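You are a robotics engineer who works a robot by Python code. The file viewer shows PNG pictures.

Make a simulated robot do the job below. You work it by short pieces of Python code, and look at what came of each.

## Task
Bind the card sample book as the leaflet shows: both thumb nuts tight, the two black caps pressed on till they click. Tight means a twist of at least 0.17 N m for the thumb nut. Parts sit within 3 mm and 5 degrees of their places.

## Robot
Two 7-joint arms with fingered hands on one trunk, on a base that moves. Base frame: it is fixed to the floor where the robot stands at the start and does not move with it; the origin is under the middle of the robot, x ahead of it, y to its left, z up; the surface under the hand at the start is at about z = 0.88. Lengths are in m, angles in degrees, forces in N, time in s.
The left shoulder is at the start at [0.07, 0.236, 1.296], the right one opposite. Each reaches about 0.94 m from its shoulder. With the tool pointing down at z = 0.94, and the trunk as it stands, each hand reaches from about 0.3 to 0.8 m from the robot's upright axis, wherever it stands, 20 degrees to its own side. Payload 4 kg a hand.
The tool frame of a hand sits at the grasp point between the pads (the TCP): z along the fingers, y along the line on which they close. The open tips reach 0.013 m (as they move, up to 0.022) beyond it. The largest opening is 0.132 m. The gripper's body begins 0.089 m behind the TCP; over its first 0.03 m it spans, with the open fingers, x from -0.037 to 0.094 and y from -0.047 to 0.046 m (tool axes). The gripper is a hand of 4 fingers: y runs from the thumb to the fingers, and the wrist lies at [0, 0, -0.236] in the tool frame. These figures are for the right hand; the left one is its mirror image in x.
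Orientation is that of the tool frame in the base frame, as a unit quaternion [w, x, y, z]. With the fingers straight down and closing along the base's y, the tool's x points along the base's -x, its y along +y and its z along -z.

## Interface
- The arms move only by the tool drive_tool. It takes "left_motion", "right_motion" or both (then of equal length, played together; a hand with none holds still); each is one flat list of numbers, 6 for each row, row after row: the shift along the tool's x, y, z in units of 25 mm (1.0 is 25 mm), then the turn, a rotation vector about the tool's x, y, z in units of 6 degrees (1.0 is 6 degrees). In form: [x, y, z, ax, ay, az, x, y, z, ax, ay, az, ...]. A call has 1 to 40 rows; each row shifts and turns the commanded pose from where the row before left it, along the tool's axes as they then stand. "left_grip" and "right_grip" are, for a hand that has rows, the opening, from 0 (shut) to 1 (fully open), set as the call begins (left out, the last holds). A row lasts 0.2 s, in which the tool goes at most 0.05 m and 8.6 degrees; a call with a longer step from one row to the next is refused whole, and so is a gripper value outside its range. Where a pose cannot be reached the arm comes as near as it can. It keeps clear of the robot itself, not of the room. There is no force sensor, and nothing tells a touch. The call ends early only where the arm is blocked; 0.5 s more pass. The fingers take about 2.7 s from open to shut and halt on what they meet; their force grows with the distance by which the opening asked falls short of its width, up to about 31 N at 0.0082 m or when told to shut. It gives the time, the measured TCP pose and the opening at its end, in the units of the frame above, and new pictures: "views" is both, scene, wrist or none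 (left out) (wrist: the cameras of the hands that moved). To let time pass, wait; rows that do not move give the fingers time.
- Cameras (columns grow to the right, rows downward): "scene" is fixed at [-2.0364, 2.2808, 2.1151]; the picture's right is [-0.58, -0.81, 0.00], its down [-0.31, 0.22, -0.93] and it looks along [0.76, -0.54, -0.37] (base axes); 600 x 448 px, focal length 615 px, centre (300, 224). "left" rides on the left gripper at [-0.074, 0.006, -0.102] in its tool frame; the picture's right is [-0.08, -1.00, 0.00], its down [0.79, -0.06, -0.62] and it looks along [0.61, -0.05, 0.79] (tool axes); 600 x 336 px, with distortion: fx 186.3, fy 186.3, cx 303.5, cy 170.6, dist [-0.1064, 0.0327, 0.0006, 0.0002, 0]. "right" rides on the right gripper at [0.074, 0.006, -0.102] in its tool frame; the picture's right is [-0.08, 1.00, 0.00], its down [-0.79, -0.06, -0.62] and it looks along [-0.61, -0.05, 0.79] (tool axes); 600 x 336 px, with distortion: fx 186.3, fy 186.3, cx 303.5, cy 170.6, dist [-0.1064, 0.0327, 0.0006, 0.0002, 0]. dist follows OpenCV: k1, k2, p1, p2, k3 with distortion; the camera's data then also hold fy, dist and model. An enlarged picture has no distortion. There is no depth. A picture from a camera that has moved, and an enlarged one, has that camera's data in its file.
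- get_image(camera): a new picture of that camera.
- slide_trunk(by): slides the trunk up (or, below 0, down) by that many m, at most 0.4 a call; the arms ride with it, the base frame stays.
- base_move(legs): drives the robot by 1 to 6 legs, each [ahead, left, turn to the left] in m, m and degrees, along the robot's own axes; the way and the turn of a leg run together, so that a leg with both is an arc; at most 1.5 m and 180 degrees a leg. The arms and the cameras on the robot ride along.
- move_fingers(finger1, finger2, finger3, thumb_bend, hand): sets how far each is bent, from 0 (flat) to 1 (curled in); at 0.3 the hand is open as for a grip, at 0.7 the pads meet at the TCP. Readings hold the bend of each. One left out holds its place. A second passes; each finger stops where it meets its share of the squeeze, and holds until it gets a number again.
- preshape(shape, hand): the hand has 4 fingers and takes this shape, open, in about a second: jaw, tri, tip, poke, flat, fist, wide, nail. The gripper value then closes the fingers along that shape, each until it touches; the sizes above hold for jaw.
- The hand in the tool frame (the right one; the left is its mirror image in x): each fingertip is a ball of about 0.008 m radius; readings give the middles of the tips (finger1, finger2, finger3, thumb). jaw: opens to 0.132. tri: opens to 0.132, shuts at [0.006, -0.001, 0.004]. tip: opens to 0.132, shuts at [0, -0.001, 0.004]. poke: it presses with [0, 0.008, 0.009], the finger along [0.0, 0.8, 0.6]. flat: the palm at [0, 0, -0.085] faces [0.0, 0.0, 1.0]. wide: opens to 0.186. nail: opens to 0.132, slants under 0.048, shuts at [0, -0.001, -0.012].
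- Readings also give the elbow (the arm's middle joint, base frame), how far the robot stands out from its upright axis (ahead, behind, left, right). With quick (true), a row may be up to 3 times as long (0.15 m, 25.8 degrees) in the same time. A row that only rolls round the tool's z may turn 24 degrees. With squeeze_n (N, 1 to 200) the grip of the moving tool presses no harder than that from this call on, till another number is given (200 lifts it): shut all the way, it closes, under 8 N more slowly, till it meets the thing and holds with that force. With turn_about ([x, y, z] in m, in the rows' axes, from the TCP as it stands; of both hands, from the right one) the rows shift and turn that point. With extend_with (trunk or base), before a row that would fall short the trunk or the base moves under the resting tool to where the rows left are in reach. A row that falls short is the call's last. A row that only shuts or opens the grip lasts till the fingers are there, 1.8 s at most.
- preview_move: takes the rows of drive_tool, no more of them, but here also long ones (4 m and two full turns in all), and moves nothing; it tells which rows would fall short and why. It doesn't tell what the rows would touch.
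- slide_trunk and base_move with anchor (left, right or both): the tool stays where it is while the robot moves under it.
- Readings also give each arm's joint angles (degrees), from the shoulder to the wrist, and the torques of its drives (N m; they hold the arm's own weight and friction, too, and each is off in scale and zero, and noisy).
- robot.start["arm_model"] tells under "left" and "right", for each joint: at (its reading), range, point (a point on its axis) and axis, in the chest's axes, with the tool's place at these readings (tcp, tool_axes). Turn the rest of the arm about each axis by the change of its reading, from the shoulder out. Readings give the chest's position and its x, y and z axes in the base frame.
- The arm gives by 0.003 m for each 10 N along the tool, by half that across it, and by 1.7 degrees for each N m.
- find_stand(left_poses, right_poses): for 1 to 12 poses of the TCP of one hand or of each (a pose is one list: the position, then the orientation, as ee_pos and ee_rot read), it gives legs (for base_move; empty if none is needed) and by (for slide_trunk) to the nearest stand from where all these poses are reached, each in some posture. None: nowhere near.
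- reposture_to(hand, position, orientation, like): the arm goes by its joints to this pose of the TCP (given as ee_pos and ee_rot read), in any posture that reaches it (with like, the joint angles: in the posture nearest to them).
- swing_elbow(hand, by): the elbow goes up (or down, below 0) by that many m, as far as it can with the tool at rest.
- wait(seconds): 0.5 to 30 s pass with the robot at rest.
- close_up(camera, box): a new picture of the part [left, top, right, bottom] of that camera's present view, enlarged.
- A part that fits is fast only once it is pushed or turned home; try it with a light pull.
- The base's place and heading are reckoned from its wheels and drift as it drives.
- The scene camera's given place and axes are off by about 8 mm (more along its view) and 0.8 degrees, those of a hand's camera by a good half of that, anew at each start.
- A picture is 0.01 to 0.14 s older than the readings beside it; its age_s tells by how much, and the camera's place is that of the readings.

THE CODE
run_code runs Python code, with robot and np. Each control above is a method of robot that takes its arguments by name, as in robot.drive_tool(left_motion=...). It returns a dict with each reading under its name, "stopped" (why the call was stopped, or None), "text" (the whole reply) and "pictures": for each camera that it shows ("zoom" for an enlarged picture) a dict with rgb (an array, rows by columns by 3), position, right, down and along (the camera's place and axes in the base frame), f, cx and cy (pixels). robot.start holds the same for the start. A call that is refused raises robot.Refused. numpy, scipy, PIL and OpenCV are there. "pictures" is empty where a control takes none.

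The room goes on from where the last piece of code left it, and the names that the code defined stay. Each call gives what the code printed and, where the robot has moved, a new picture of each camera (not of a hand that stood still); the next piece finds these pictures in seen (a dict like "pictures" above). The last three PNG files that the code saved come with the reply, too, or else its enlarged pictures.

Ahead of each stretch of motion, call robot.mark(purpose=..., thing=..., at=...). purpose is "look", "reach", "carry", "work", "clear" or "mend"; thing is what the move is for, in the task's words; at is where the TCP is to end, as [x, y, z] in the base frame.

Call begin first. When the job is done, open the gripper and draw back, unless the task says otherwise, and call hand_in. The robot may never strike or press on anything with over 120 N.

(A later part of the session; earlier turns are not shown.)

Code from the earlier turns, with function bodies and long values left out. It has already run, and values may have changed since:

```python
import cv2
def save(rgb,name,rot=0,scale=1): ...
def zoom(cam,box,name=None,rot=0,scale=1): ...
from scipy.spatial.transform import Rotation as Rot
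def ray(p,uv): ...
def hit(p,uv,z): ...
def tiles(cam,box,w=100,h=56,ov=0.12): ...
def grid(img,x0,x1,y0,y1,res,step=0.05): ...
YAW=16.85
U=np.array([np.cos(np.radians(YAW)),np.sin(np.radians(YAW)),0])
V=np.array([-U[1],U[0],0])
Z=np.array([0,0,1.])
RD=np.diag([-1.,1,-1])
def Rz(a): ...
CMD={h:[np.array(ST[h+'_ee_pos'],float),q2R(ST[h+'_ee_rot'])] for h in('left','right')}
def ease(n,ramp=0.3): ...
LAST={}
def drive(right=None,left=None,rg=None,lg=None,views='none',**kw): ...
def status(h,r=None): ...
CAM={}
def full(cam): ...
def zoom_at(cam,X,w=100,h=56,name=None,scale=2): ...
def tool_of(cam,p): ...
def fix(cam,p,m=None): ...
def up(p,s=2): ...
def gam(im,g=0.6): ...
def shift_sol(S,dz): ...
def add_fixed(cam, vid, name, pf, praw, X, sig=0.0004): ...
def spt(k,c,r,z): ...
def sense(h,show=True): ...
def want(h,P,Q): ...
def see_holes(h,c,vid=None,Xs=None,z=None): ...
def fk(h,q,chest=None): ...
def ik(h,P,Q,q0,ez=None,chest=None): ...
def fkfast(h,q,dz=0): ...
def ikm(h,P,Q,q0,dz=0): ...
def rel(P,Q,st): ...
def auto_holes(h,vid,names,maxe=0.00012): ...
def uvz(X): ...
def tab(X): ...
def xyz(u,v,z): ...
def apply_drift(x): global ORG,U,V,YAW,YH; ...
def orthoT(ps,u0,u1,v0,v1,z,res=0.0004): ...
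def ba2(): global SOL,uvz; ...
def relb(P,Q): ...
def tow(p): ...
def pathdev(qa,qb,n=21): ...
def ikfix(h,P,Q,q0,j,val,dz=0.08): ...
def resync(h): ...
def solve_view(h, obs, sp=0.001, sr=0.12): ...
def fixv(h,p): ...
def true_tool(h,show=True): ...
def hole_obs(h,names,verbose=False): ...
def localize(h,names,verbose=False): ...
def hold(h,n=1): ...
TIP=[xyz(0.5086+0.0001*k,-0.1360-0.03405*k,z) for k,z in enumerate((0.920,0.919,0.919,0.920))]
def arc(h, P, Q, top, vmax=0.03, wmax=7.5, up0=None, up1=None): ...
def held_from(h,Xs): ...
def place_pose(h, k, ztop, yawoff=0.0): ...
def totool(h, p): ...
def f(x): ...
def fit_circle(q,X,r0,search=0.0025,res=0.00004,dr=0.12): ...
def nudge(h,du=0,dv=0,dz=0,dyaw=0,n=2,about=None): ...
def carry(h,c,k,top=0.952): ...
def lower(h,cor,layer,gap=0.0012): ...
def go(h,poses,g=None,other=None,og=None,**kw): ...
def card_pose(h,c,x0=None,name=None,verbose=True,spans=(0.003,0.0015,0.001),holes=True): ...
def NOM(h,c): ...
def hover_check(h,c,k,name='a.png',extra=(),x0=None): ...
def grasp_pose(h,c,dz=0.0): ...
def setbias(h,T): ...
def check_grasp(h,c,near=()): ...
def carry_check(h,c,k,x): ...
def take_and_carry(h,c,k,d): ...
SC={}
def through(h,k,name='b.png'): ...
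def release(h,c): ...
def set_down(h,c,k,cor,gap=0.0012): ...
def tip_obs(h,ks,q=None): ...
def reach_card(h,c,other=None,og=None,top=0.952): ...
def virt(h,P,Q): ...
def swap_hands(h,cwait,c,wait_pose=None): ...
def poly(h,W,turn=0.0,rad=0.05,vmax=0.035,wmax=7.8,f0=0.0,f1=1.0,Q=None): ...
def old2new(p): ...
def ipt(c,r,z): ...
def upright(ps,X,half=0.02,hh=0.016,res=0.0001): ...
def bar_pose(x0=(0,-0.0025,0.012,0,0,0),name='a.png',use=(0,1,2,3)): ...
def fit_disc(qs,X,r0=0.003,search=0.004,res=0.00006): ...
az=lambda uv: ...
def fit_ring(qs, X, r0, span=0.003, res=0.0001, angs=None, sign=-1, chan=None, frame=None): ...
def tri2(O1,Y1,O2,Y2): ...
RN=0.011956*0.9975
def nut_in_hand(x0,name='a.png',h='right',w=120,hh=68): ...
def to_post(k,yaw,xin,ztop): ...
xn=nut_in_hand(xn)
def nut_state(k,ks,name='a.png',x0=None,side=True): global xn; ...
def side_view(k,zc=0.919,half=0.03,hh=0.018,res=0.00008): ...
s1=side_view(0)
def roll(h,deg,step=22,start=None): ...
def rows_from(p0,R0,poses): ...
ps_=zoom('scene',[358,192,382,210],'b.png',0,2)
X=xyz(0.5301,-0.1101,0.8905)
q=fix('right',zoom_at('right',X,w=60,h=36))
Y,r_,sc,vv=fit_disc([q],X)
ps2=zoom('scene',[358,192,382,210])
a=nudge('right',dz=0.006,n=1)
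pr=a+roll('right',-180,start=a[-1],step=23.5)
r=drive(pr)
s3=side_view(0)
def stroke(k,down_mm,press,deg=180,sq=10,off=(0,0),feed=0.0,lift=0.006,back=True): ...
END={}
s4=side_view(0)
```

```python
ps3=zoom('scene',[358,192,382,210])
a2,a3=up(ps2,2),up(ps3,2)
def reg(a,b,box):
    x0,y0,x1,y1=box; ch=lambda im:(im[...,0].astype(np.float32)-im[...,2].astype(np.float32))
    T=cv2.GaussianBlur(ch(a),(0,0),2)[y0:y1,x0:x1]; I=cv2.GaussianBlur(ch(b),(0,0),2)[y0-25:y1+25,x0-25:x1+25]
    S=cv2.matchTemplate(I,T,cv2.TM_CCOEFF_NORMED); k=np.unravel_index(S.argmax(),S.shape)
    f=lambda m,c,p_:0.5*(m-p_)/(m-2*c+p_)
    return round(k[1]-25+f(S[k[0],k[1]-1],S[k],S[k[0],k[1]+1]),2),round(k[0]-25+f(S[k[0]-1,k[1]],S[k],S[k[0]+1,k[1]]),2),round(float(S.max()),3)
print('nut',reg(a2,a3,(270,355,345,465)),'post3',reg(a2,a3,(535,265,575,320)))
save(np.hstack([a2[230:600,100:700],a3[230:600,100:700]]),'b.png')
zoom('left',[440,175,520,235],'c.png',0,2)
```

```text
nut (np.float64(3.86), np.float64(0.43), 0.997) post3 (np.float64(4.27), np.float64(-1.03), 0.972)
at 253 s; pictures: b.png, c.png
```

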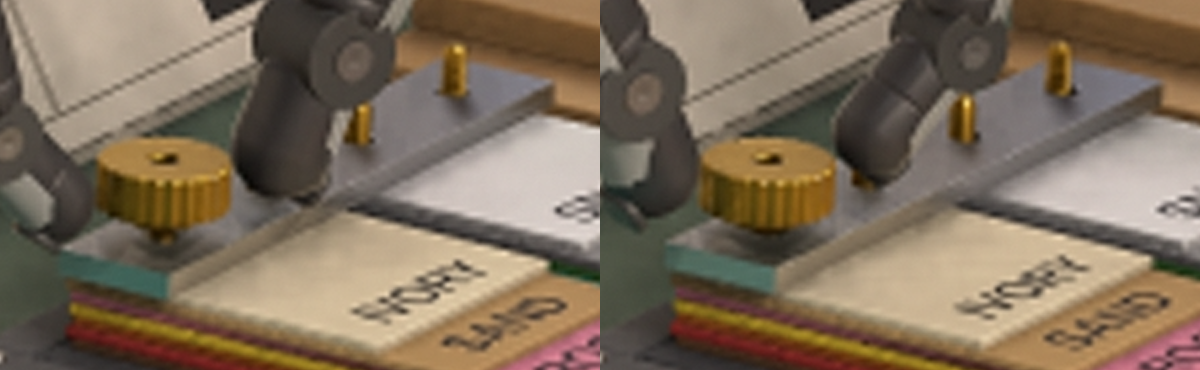

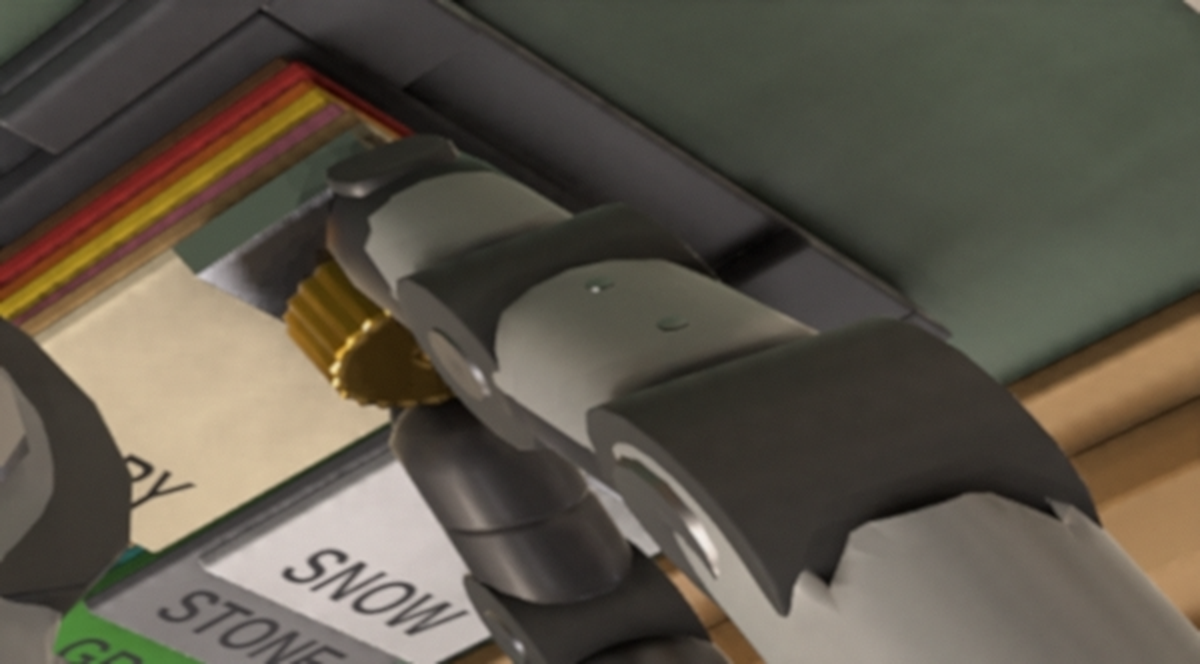

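```python
def scene_nut(ref,box_nut,box_post,name=None):
    p=zoom('scene',[358,192,382,210]); a=up(p,2); n_=reg(ref,a,box_nut); q_=reg(ref,a,box_post)
    print('nut',n_,'post',q_,'down mm',round((n_[1]-q_[1])/5.1,2))
    if name: save(np.hstack([ref[230:600,100:700],a[230:600,100:700]]),name)
    return a
def stroke2(down_mm,deg,backdeg,sq=8,off=(0,0),lift=0.006,pre=0,press=0.0003):
    a=roll('right',-pre,step=23.5) if pre else []
    s_=a[-1] if a else CMD['right']; P=s_[0]+off[0]*U+off[1]*V
    drive(a+[(P-down_mm*0.55*Z,s_[1]),(P-down_mm*Z,s_[1])])
    r=drive(hold('right',1),rg=0.0,squeeze_n=sq); w=r['right_gripper_width']; t0=r['right_joint torques']
    a=nudge('right',dz=-press,n=1) if press else []
    r=drive(a+roll('right',deg,start=a[-1] if a else None,step=23.5)); print('t',r['time'],'w',w,r['right_gripper_width'],'tq7',t0[6],r['right_joint torques'][6],'z err',round((r['right_ee_pos'][2]-CMD['right'][0][2])*1000,1),'q',r['right_joint angles'])
    full('right'); END['pic']=zoom('right',[250,122,370,190])
    if r['stopped']: return False
    if backdeg:
        drive(hold('right',1),rg=0.030/0.132)
        a=nudge('right',dz=lift+press,n=1); drive(a+roll('right',-backdeg,start=a[-1],step=23.5))
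    return True
stroke2(0.006,245,245,off=(0.0001,-0.0006),pre=57)
a4=scene_nut(a3,(275,355,349,465),(539,265,579,320),'b.png'); save(gam(up(END['pic'],1.4),0.8),'c.png')
nut_state(0,[[1],[2,3]][:0],x0=(0,0,0.0065),side=False)
```

```text
t 259.1 w 0.021 0.0169 tq7 -0.17 -0.17 z err 2.1 q [83.6, 1.4, -106.6, 82.9, -72.2, -4.2, 117.8]
nut (np.float64(4.68), np.float64(2.96), 0.487) post (np.float64(-0.23), np.float64(-0.96), 0.987) down mm 0.77
nut top in tool [-0.24  0.39  6.55] fit 0.083
at 264 s; pictures: scene, right, b.png, c.png, a.png
```

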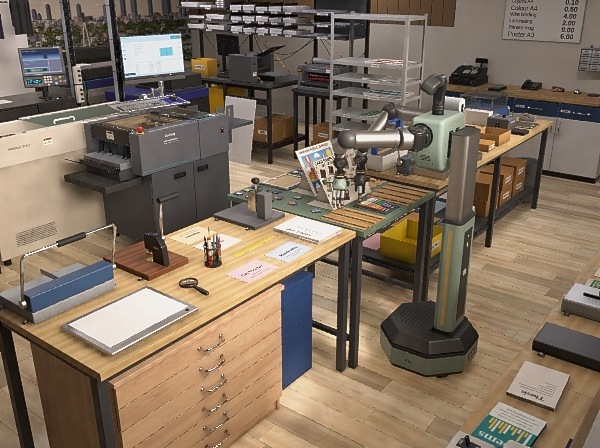

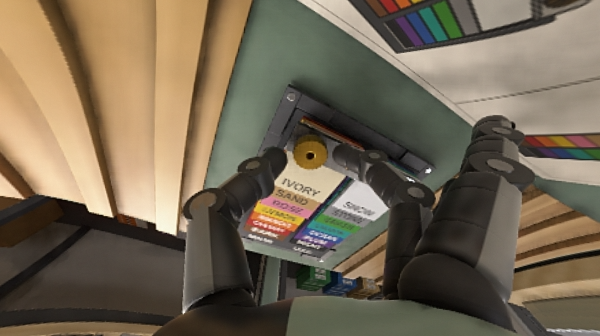

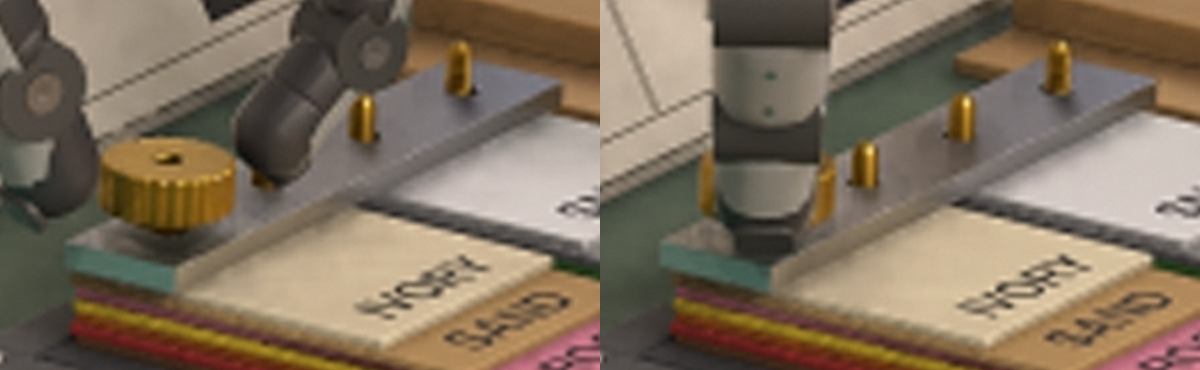

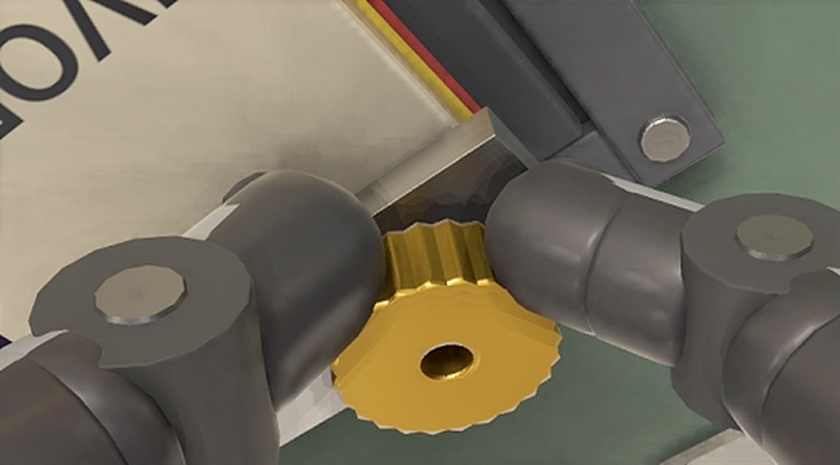

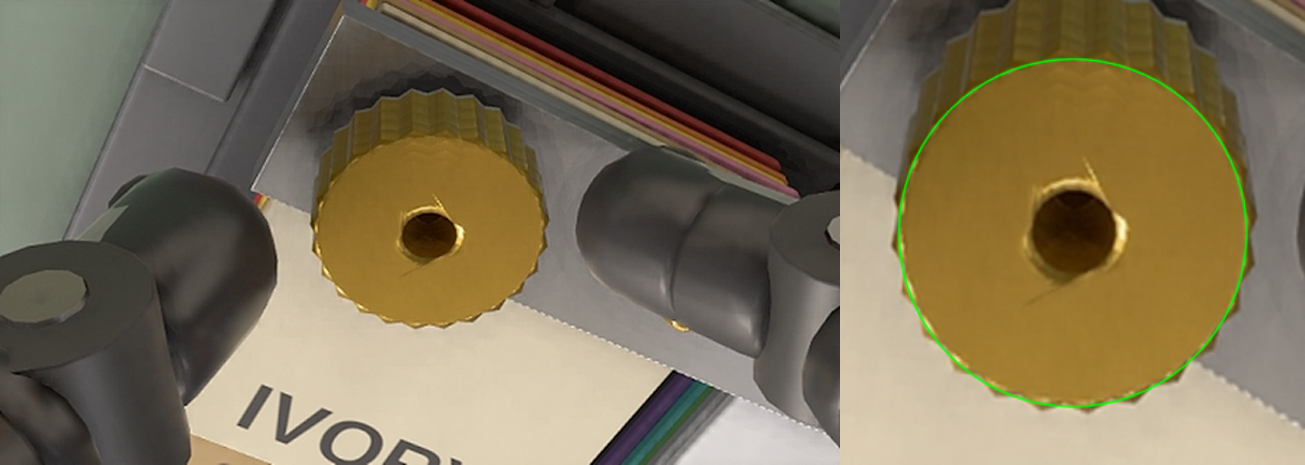

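```python
full('right'); T2=[fix('right',p) for p in tiles('right',[215,75,445,280],w=125,h=70)]
B=(0.30,0.55,-0.29,-0.09)
save(np.hstack([grid(gam(orthoT(T2,*B,z,0.0003),0.8),*B,0.0003) for z in(0.8905,)]+[cv2.resize(side_view(0),(833,500))[:, :600].repeat(1,0) if False else np.zeros((834,1,3),np.uint8)]),'a.png')
s5=side_view(0); save(np.hstack([s4,s5]),'b.png')
zoom('scene',[355,188,395,218],'c.png',0,2)
```

```text
at 264 s; pictures: a.png, b.png, c.png
```

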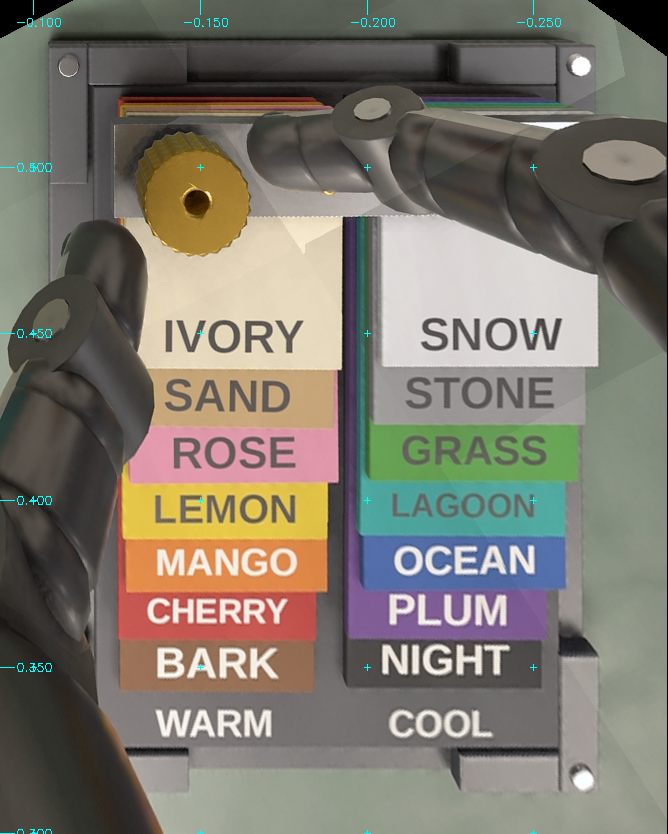

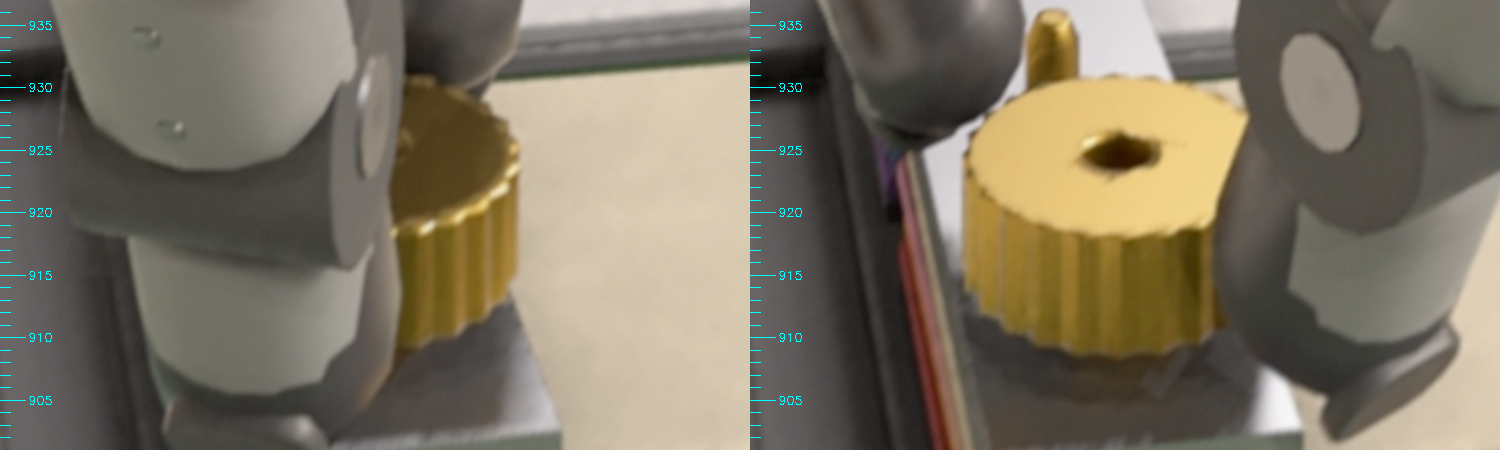

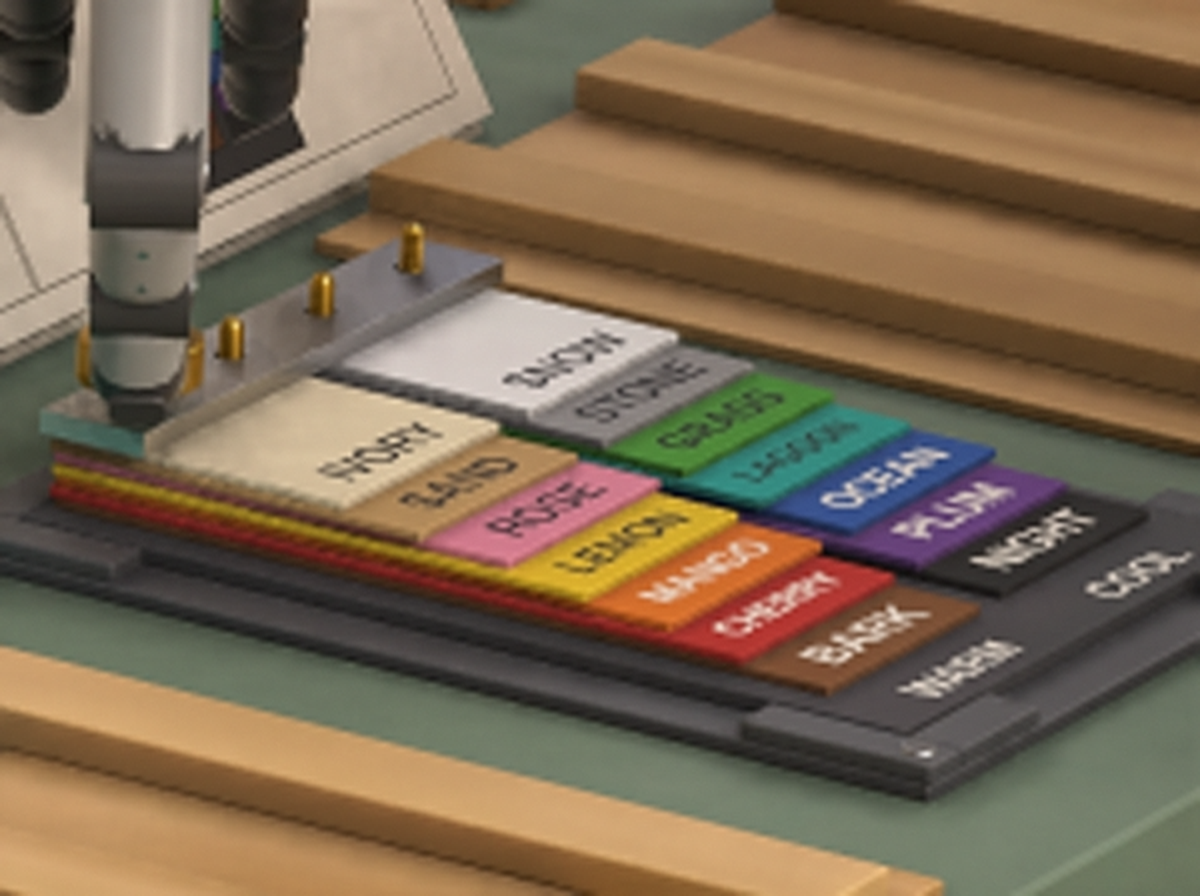

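```python
r=drive(nudge('right',du=0.0,dv=-0.0002,dz=-0.0044,n=2))
r=drive(hold('right',1),rg=0.0,squeeze_n=8); print(r['right_gripper_width'],r['right_joint torques'])
s6=side_view(0)
r=drive(nudge('right',dz=0.0025,n=2)); print(r['right_gripper_width'],r['right_joint torques'])
s7=side_view(0); save(np.hstack([s6,s7]),'b.png')
nut_state(0,[],x0=(0,0,0.0025),side=False)
```

```text
0.0208 [19.19, 1.58, 8.12, -2.01, 0.2, 0.0, -0.1]
0.0207 [20.57, 2.25, 8.73, -2.94, 0.21, -0.12, -0.06]
nut top in tool [-0.22 -0.34  3.77] fit 0.119
at 267 s; pictures: scene, right, b.png, a.png
```

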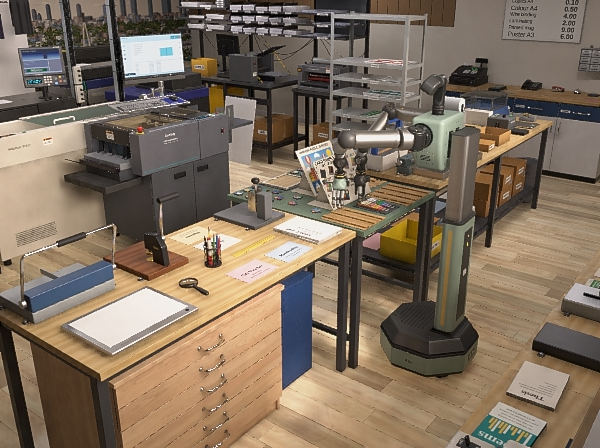

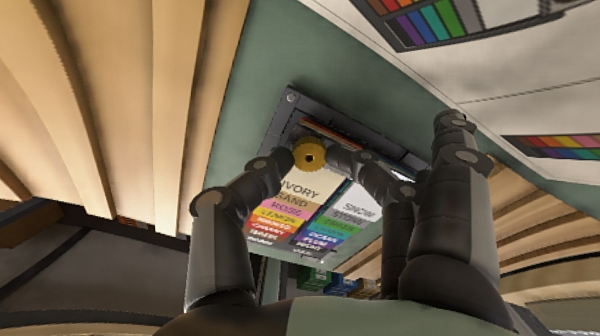

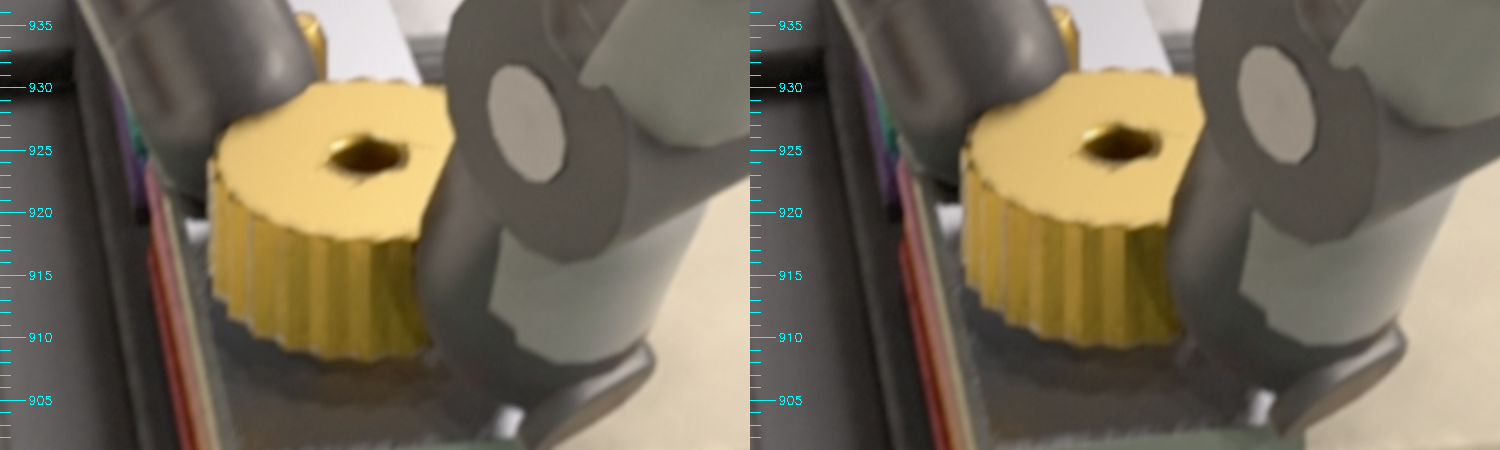

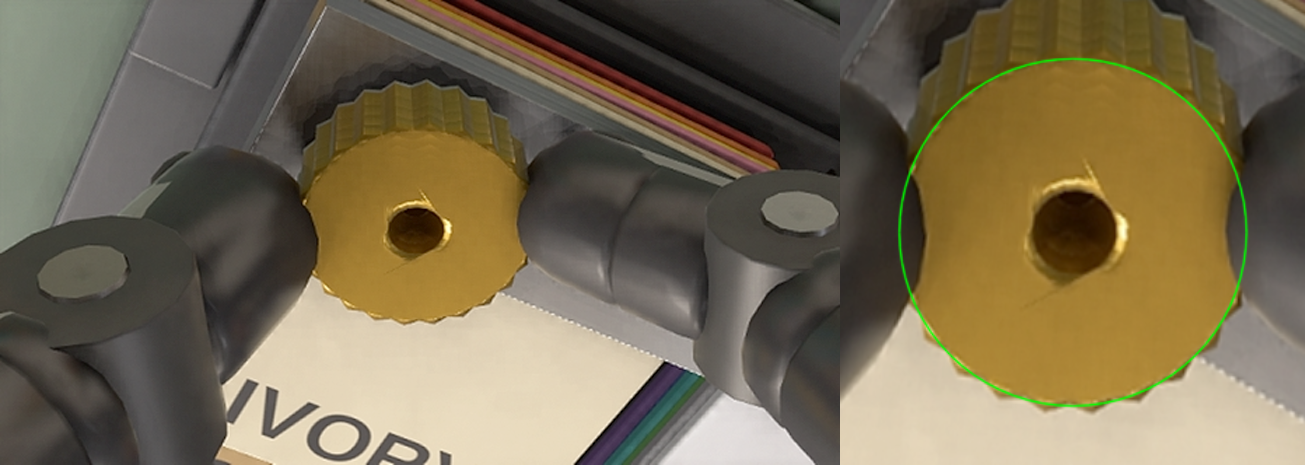

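```python
ims=[]
def peek():
    p=zoom('right',[250,122,370,190]); im=gam(up(p,1),0.8); cv2.drawMarker(im,(im.shape[1]//2,im.shape[0]//2),(0,255,0),cv2.MARKER_CROSS,12,1); return im
ims.append(peek())
a=nudge('right',dz=-0.003,n=2); r=drive(a+roll('right',70,start=a[-1],step=15)); status('right'); ims.append(peek())
if r['right_gripper_width']>0.0198:
    r=drive(roll('right',90,step=15)); status('right'); ims.append(peek())
    if r['right_gripper_width']>0.0198:
        r=drive(roll('right',85,step=15)); status('right'); ims.append(peek())
while len(ims)<4: ims.append(np.zeros_like(ims[0]))
save(np.vstack([np.hstack(ims[:2]),np.hstack(ims[2:])]),'a.png')
```

```text
right t 269.5 uvz [ 0.5113 -0.1387  0.9252] err mm [-0.5 -1.2  0.5] rot err [0.05 0.1  0.17] w 0.0209
  tips [[0.0227, 0.0864, 0.0012], [0.0006, 0.0165, 0.0046], [-0.0234, 0.0858, 0.0004], [0.0003, -0.0204, 0.0027]] q [89.6, -0.6, -115.5, 84.9, -64.5, 1.6, -53.3] tq [19.93, 0.17, 8.57, -1.54, 0.02, -0.29, -0.08]
right t 271.8 uvz [ 0.5114 -0.1386  0.925 ] err mm [-0.4 -1.1  0.3] rot err [-0.02  0.32  0.1 ] w 0.0208
  tips [[0.0227, 0.0864, 0.0012], [0.0003, 0.0181, 0.0054], [-0.0234, 0.0858, 0.0004], [0.0001, -0.0188, 0.0033]] q [85.1, 1.3, -108.5, 83.4, -70.9, -2.9, 33.5] tq [20.56, -0.55, 9.01, -1.38, -0.07, -0.58, -0.14]
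right t 273.6 uvz [ 0.5113 -0.1386  0.9252] err mm [-0.5 -1.1  0.5] rot err [0.04 0.36 0.05] w 0.0209
  tips [[0.0227, 0.0864, 0.0012], [0.0003, 0.0181, 0.0054], [-0.0234, 0.0858, 0.0004], [0.0001, -0.0188, 0.0033]] q [84.2, 1.7, -106.9, 83.2, -72.2, -3.6, 117.8] tq [20.35, -0.34, 9.82, -0.84, 0.16, -0.52, -0.18]
at 274 s; pictures: scene, right, a.png
```

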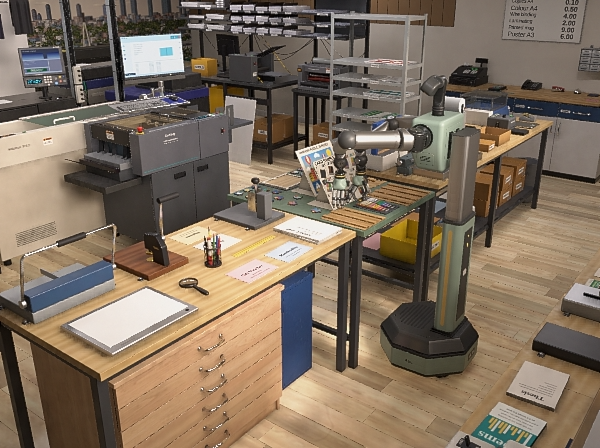

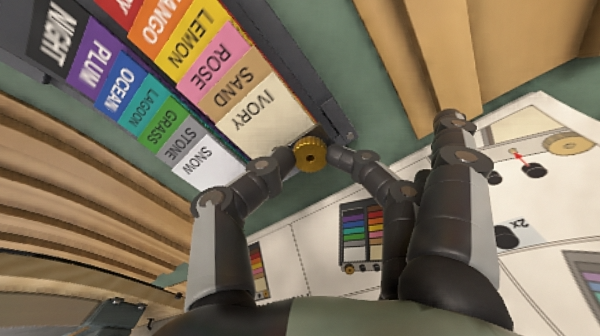

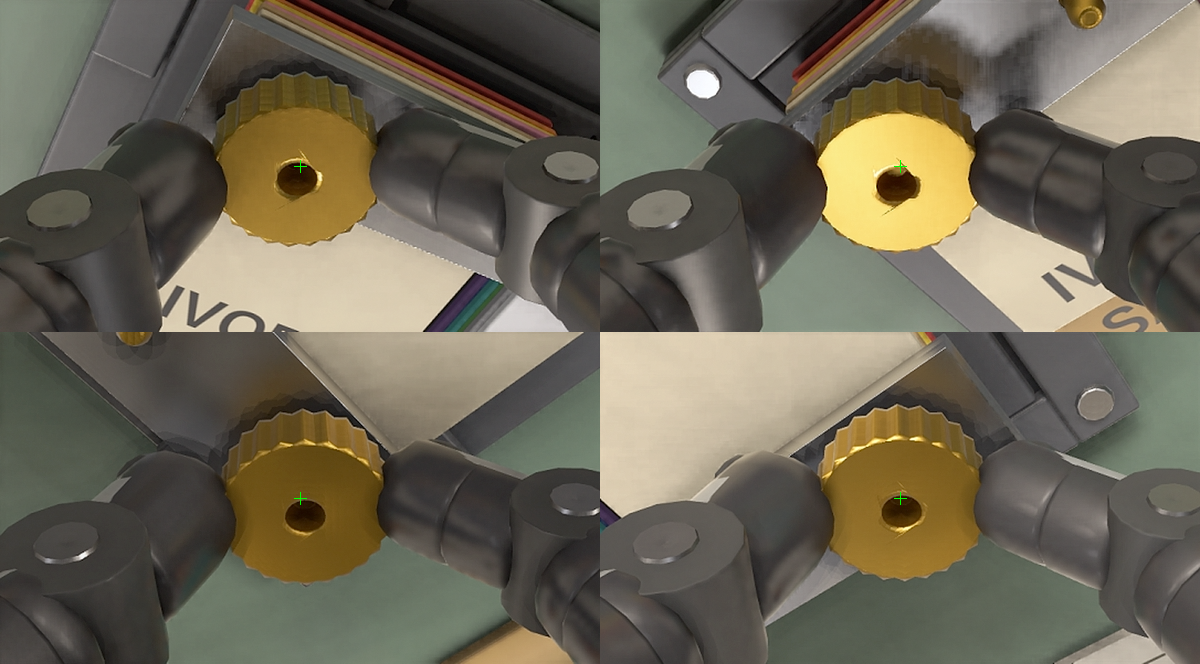

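```python
def back(deg,lift=0.005):
    drive(hold('right',1),rg=0.030/0.132)
    a=nudge('right',dz=lift,n=1); drive(a+roll('right',-deg,start=a[-1],step=23.5))
def side_drop(ref,cur):
    n_=reg(ref,cur,(325,125,415,185)); q_=reg(ref,cur,(280,26,325,62)) if False else None
    return n_
back(245,0.0049)
s8=side_view(0); save(np.hstack([s5,s8]),'b.png')
nut_state(0,[],x0=(0,0,0.007),side=False)
```

```text
nut top in tool [ 0.09 -0.06  7.37] fit 0.082
at 278 s; pictures: scene, right, b.png, a.png
```

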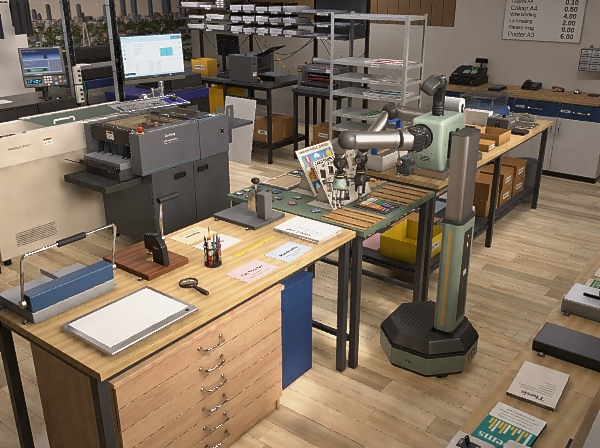

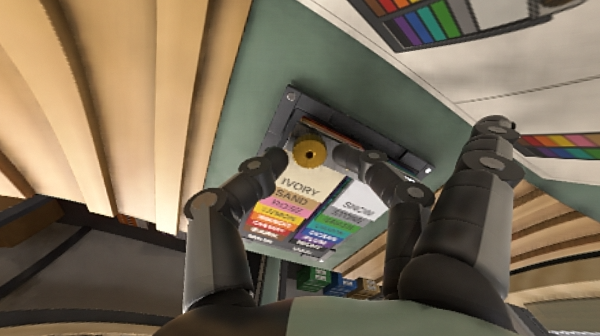

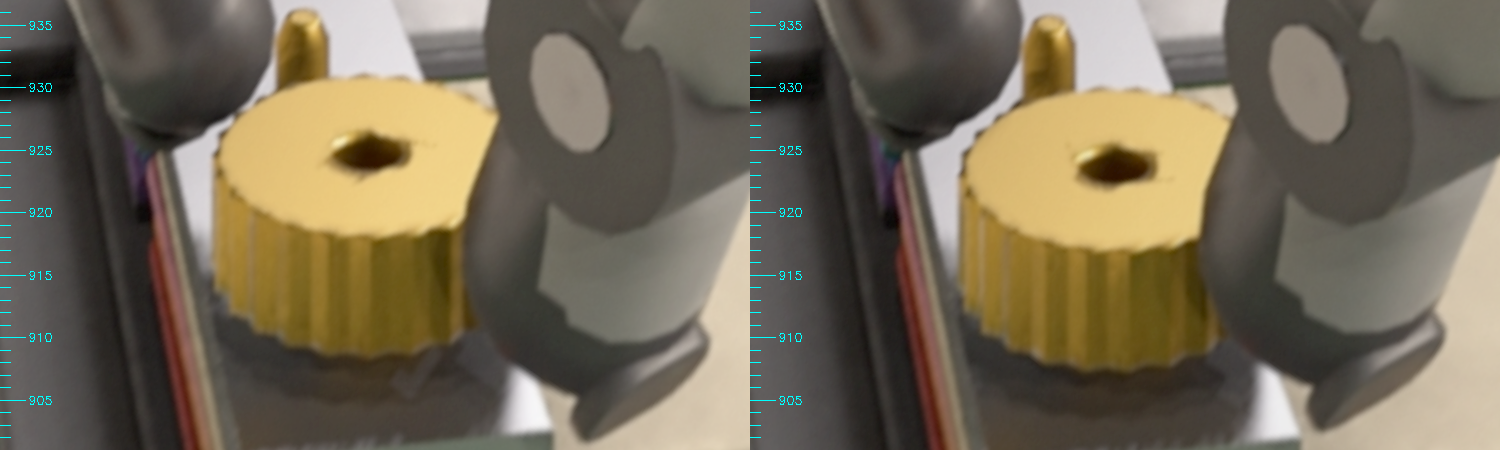

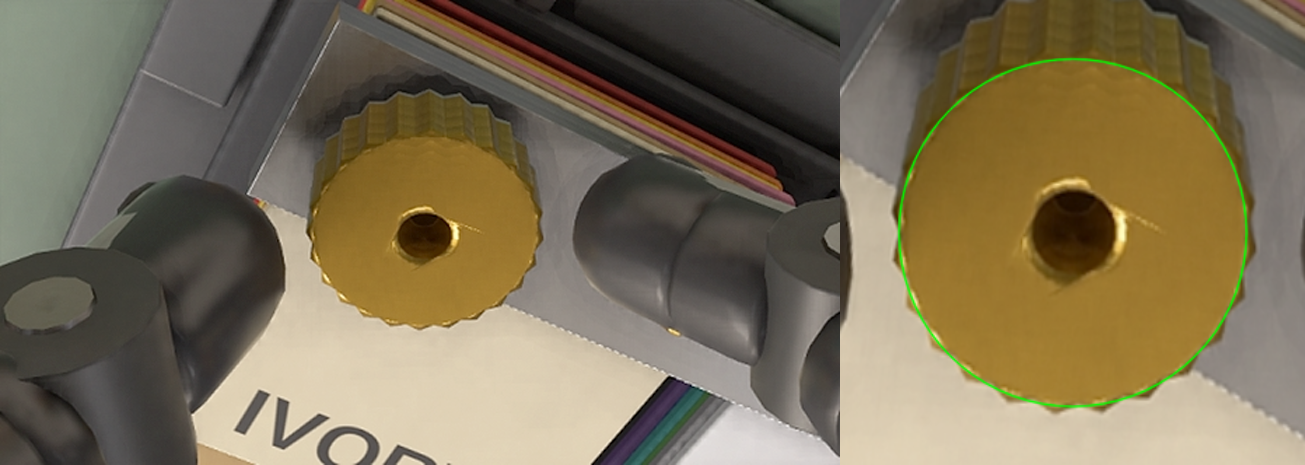

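```python
status('right')
print({k:v for k,v in LAST.items() if k not in ('pictures','text')})
```

```text
right t 278.4 uvz [ 0.5117 -0.1363  0.9316] err mm [-0.1  1.2  2. ] rot err [ 0.07 -0.01  0.12] w 0.0298
  tips [[0.0225, 0.1031, -0.0123], [-0.0006, 0.0238, 0.0055], [-0.0236, 0.1019, -0.0126], [-0.0004, -0.0235, 0.0029]] q [99.6, -5.5, -128.1, 88.4, -51.2, 10.3, -114.8] tq [19.41, 0.92, 7.07, -2.58, 0.23, 0.07, -0.04]
{'stopped': None, 'time': 278.4, 'left_ee_pos': [0.4446, 0.2371, 0.971], 'left_ee_rot': [0.001, -0.351, 0.936, -0.002], 'left_gripper_width': 0.0596, 'left_shape': 'jaw', 'left_bend': [0.52, 0.52, 0.52, 0.52], 'left_fingertips': [[-0.0231, 0.0382, 0.0045], [-0.0002, 0.0381, 0.0058], [0.0224, 0.038, 0.0055], [0.0001, -0.04, 0.0023]], 'left_joint angles': [98.3, 52.6, -118.1, 110.9, -67.8, -3.0, -101.5], 'left_joint torques': [15.28, -2.49, 6.96, 0.15, 0.14, -0.07, -0.2], 'left_elbow': [0.2199, 0.3746, 1.3943], 'right_ee_pos': [0.5294, 0.0104, 0.9316], 'right_ee_rot': [0.0, 0.913, 0.408, 0.001], 'right_gripper_width': 0.0298, 'right_shape': 'tip', 'right_bend': [0.01, 0.61, 0.01, 0.61], 'right_fingertips': [[0.0225, 0.1031, -0.0123], [-0.0006, 0.0238, 0.0055], [-0.0236, 0.1019, -0.0126], [-0.0004, -0.0235, 0.0029]], 'right_joint angles': [99.6, -5.5, -128.1, 88.4, -51.2, 10.3, -114.8], 'right_joint torques': [19.41, 0.92, 7.07, -2.58, 0.23, 0.07, -0.04], 'right_elbow': [0.5426, -0.2254, 1.4127], "left joints allow a turn about the tool's z of": [70.0, -270.0], "right joints allow a turn about the tool's z of": [300.0, -70.0], 'trunk travel left (down, up)': [-0.855, 0.085], 'robot x, y, heading': [0.0916, -0.1932, 18.9], 'stands out': [0.573, 0.288, 0.577, 0.297], 'chest position': [0.0975, -0.1876, 1.3761], 'chest axes': [[0.9456, 0.3253, -0.0038], [-0.3253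, 0.9456, -0.0016], [0.0031, 0.0027, 1.0]]}
at 278 s; pictures: none, as the robot has not moved
```

```python
s9=side_view(0); save(s9,'b.png')
xn_=nut_in_hand(xn,'a.png')
full('scene'); z=zoom('scene',[355,188,395,218]); save(gam(up(z,1.3),0.8),'c.png')
```

```text
nut top in tool [ 0.12 -0.06  7.31] fit 0.078
at 278 s; pictures: b.png, a.png, c.png
```

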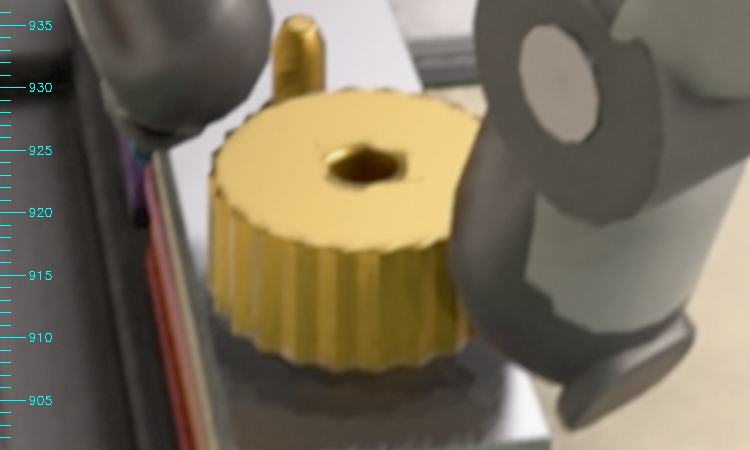

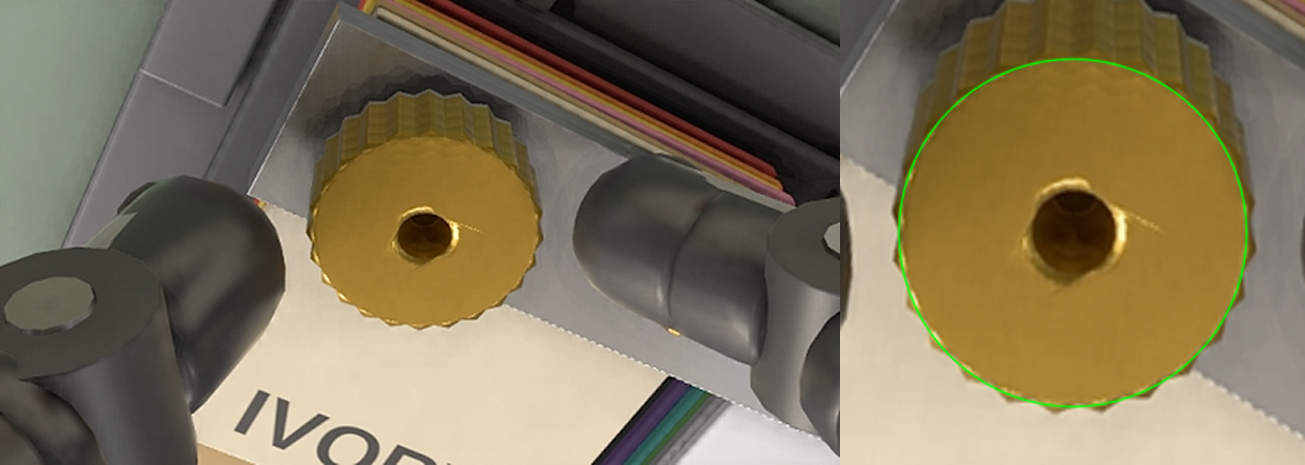

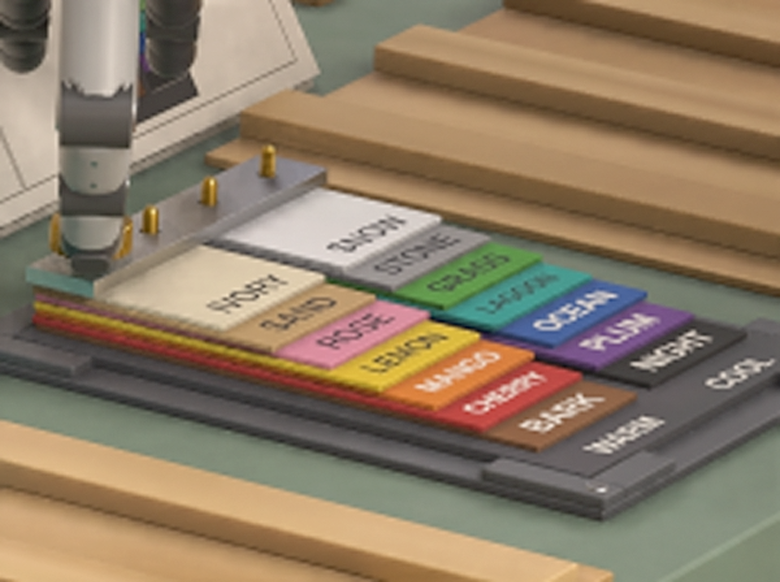

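```python
def helix(deg,step=15,pitch=0.0008,press=0.0002):
    p,R=CMD['right']; n=2
    while np.diff(np.r_[0,ease(n,0.2)]).max()*abs(deg)>step: n+=1
    return [(p-(pitch*deg/360*s+press*min(1,4*s))*Z,R@Rz(deg*s)) for s in ease(n,0.2)]
def yaw_now(): return (np.degrees(Rot.from_matrix(CMD['right'][1]@RD.T).as_euler('zyx')[0])-YAW+90)%360-90
def screw(deg,sq=8,step=15):
    r=drive(hold('right',1),rg=0.0,squeeze_n=sq); w=r['right_gripper_width']
    if not 0.0185<w<0.024: print('odd width',w); return False
    r=drive(helix(deg,step)); print('t',r['time'],'w',w,r['right_gripper_width'],'tq7',r['right_joint torques'][6],'err',(uvz(np.array(r['right_ee_pos'])-CMD['right'][0])*1000).round(1),'yaw',round(yaw_now(),1))
    full('right'); END['pic']=peek()
    return (not r['stopped']) and abs(r['right_gripper_width']-w)<0.0015
def unwind(deg,lift=0.006):
    drive(hold('right',1),rg=0.030/0.132)
    p,R=CMD['right']; rr=roll('right',-deg,step=23.5); n=len(rr)
    drive([(p+lift*0.7*Z,R)]+[(p+lift*Z,Q) for _,Q in rr])
def sink(x,zt):
    # x: nut top in the tool frame as measured; bring it to (0.1,0,zt)
    p,R=CMD['right']; d=R@np.array([x[0]-0.0001,x[1],0])*0.8; d[2]=0; dz=x[2]-zt
    drive([(p+d-dz*0.6*Z,R),(p+d-dz*Z,R)])
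print(yaw_now(),uvz(CMD['right'][0]))
robot.mark(purpose='work',thing='thumb nut',at=[float(v) for v in (TIP[0][0],TIP[0][1],0.926)])
sink(xn_,0.0032)
ok=screw(245); print(ok); save(END['pic'],'c.png')
if ok:
    unwind(188)
    xn=nut_in_hand(np.array([0.0001,0,0.009]),'a.png'); s10=side_view(0); save(s10,'b.png'); print(yaw_now(),uvz(CMD['right'][0]))
```

```text
211.99998040997093 [ 0.51176705 -0.13752106  0.9296001 ]
t 285.0 w 0.0208 0.0207 tq7 -0.12 err [-1.6 -0.7  1.8] yaw -33.0
True
nut top in tool [0.11 0.16 9.97] fit 0.051
154.99998040997093 [ 0.51175804 -0.13747154  0.93075008]
at 289 s; pictures: scene, right, c.png, a.png, b.png
```

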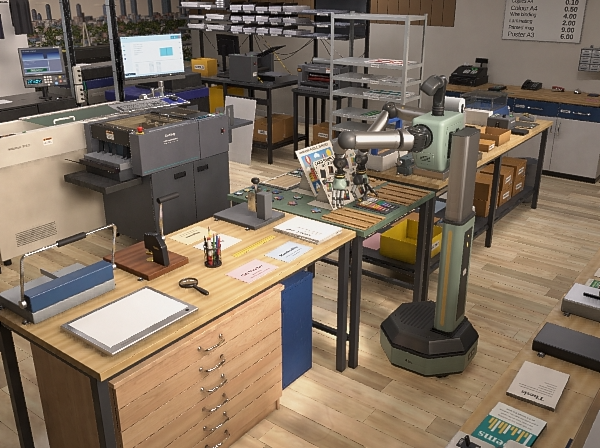

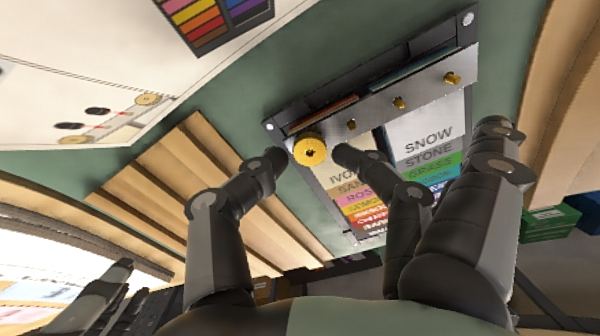

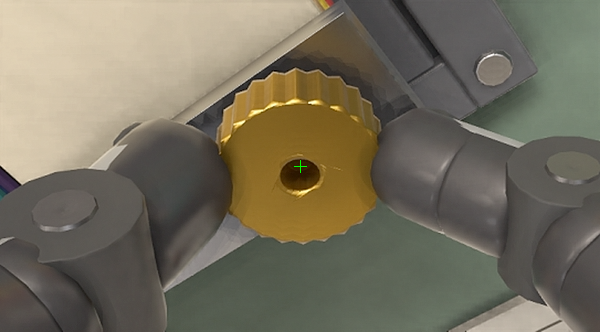

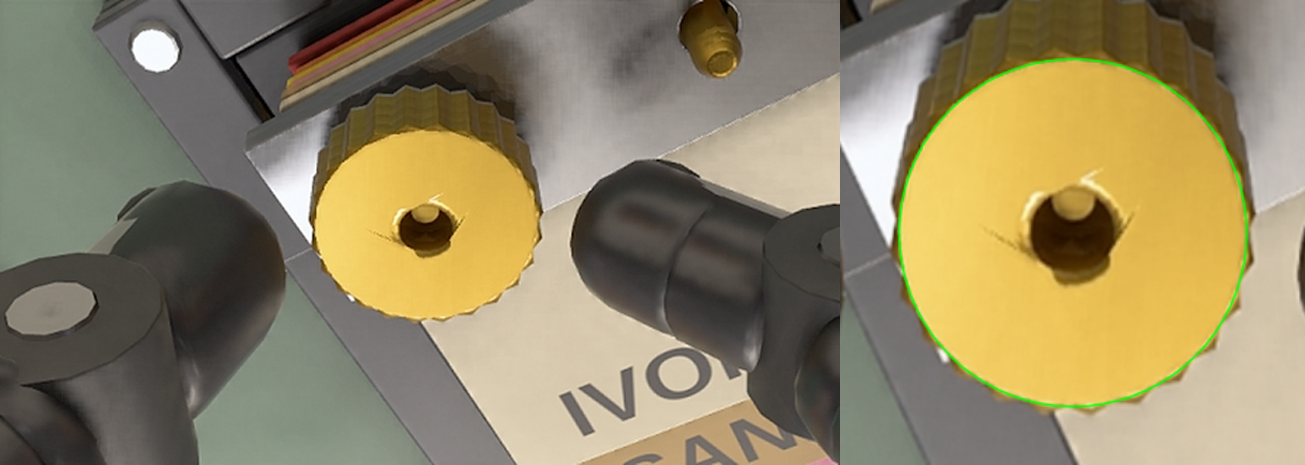

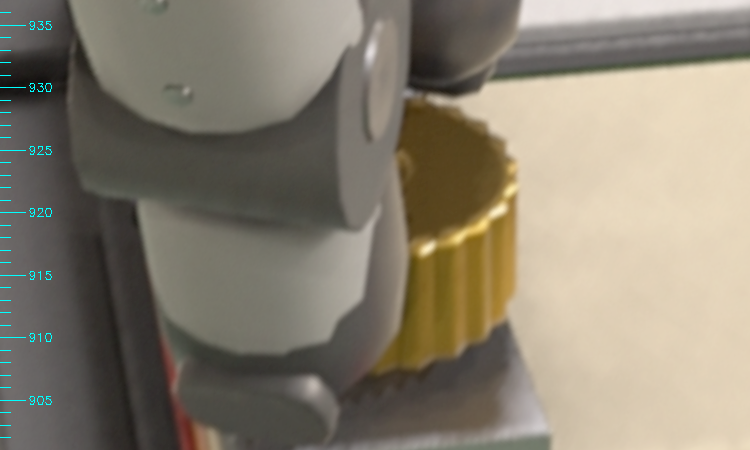

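```python
print(RN)
ct=totool('right',CAM['right'])
def at_z(px,z,c=ct):
    d=ray(c,px) ; 
    d=d[1] if isinstance(d,tuple) else d
    return c['position']+d*(z-c['position'][2])/d[2]
print(ct['position'])
```

```text
0.01192611
[ 0.07271344  0.00232679 -0.10363656]
at 289 s; pictures: none, as the robot has not moved
```

```python
O=ct['position']
pz=zoom('right',[250,122,370,190]); qz=totool('right',pz); print(pz['rgb'].shape)
def on_ray(x,z): return O+(np.asarray(x)-O)*(z-O[2])/(x[2]-O[2])
xb=np.array([0.00011,0.00016,0.00997])
for z0 in (0.002,0.0025,0.003,0.0035,0.004):
    a=hit(qz,np.array([301,175.]),z0); b=on_ray(xb,z0+0.006)
    a2=Rz(188)@a
    print(z0,(a*1000).round(2),'->',(a2*1000).round(2),(b*1000).round(2))
```

```text
(332, 600, 3)
0.002 [1.74 0.39 2.  ] -> [-1.67 -0.63  2.  ] [1.37 0.2  8.  ]
0.0025 [1.4  0.38 2.5 ] -> [-1.34 -0.57  2.5 ] [1.05 0.19 8.5 ]
0.003 [1.07 0.37 3.  ] -> [-1.01 -0.51  3.  ] [0.73 0.18 9.  ]
0.0035 [0.73 0.36 3.5 ] -> [-0.68 -0.46  3.5 ] [0.41 0.17 9.5 ]
0.004 [0.4  0.35 4.  ] -> [-0.34 -0.4   4.  ] [ 0.09  0.16 10.  ]
at 289 s; pictures: 746_zoom.png
```

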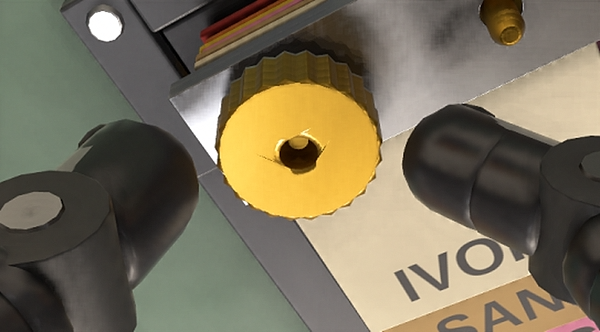

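```python
nut_state(0,[[1],[2],[3]],side=False); P,R=true_tool('right'); print(uvz(P),uvz(P-CMD['right'][0])*1000, SC)
```

```text
nut top in tool [0.12 0.16 9.97] fit 0.049
tip 1 [ 0.16 -0.5 ] r 1.05 sc 0.57
tip 2 [ 0.14 -0.46] r 1.05 sc 0.81
tip 3 [ 0.22 -0.3 ] r 1.45 sc 0.63
right true tcp [ 0.5078 -0.1356  0.9327] bias [-1.52  1.94  1.98] [ 0.22  0.05 -0.06] tilt [ 1.800e-01 -1.000e-02 -2.506e+01] | view corr [0.01 0.51 0.28] [-0.01  0.   -0.02]
rms 0.26 nut top - tip [-0.72  0.22  2.76]
right true tcp [ 0.5078 -0.1356  0.9327] bias [-1.52  1.94  1.98] [ 0.22  0.05 -0.06] tilt [ 1.800e-01 -1.000e-02 -2.506e+01] | view corr [0.01 0.51 0.28] [-0.01  0.   -0.02]
[ 0.51024092 -0.13553233  0.93273463] [-1.51712087  1.9392145   1.98455033] {2: np.float64(0.807787510527709), 3: np.float64(0.6300939684259947), 0: np.float64(0.9849393950359052), 1: np.float64(0.5735716301079054)}
at 289 s; pictures: a.png
```

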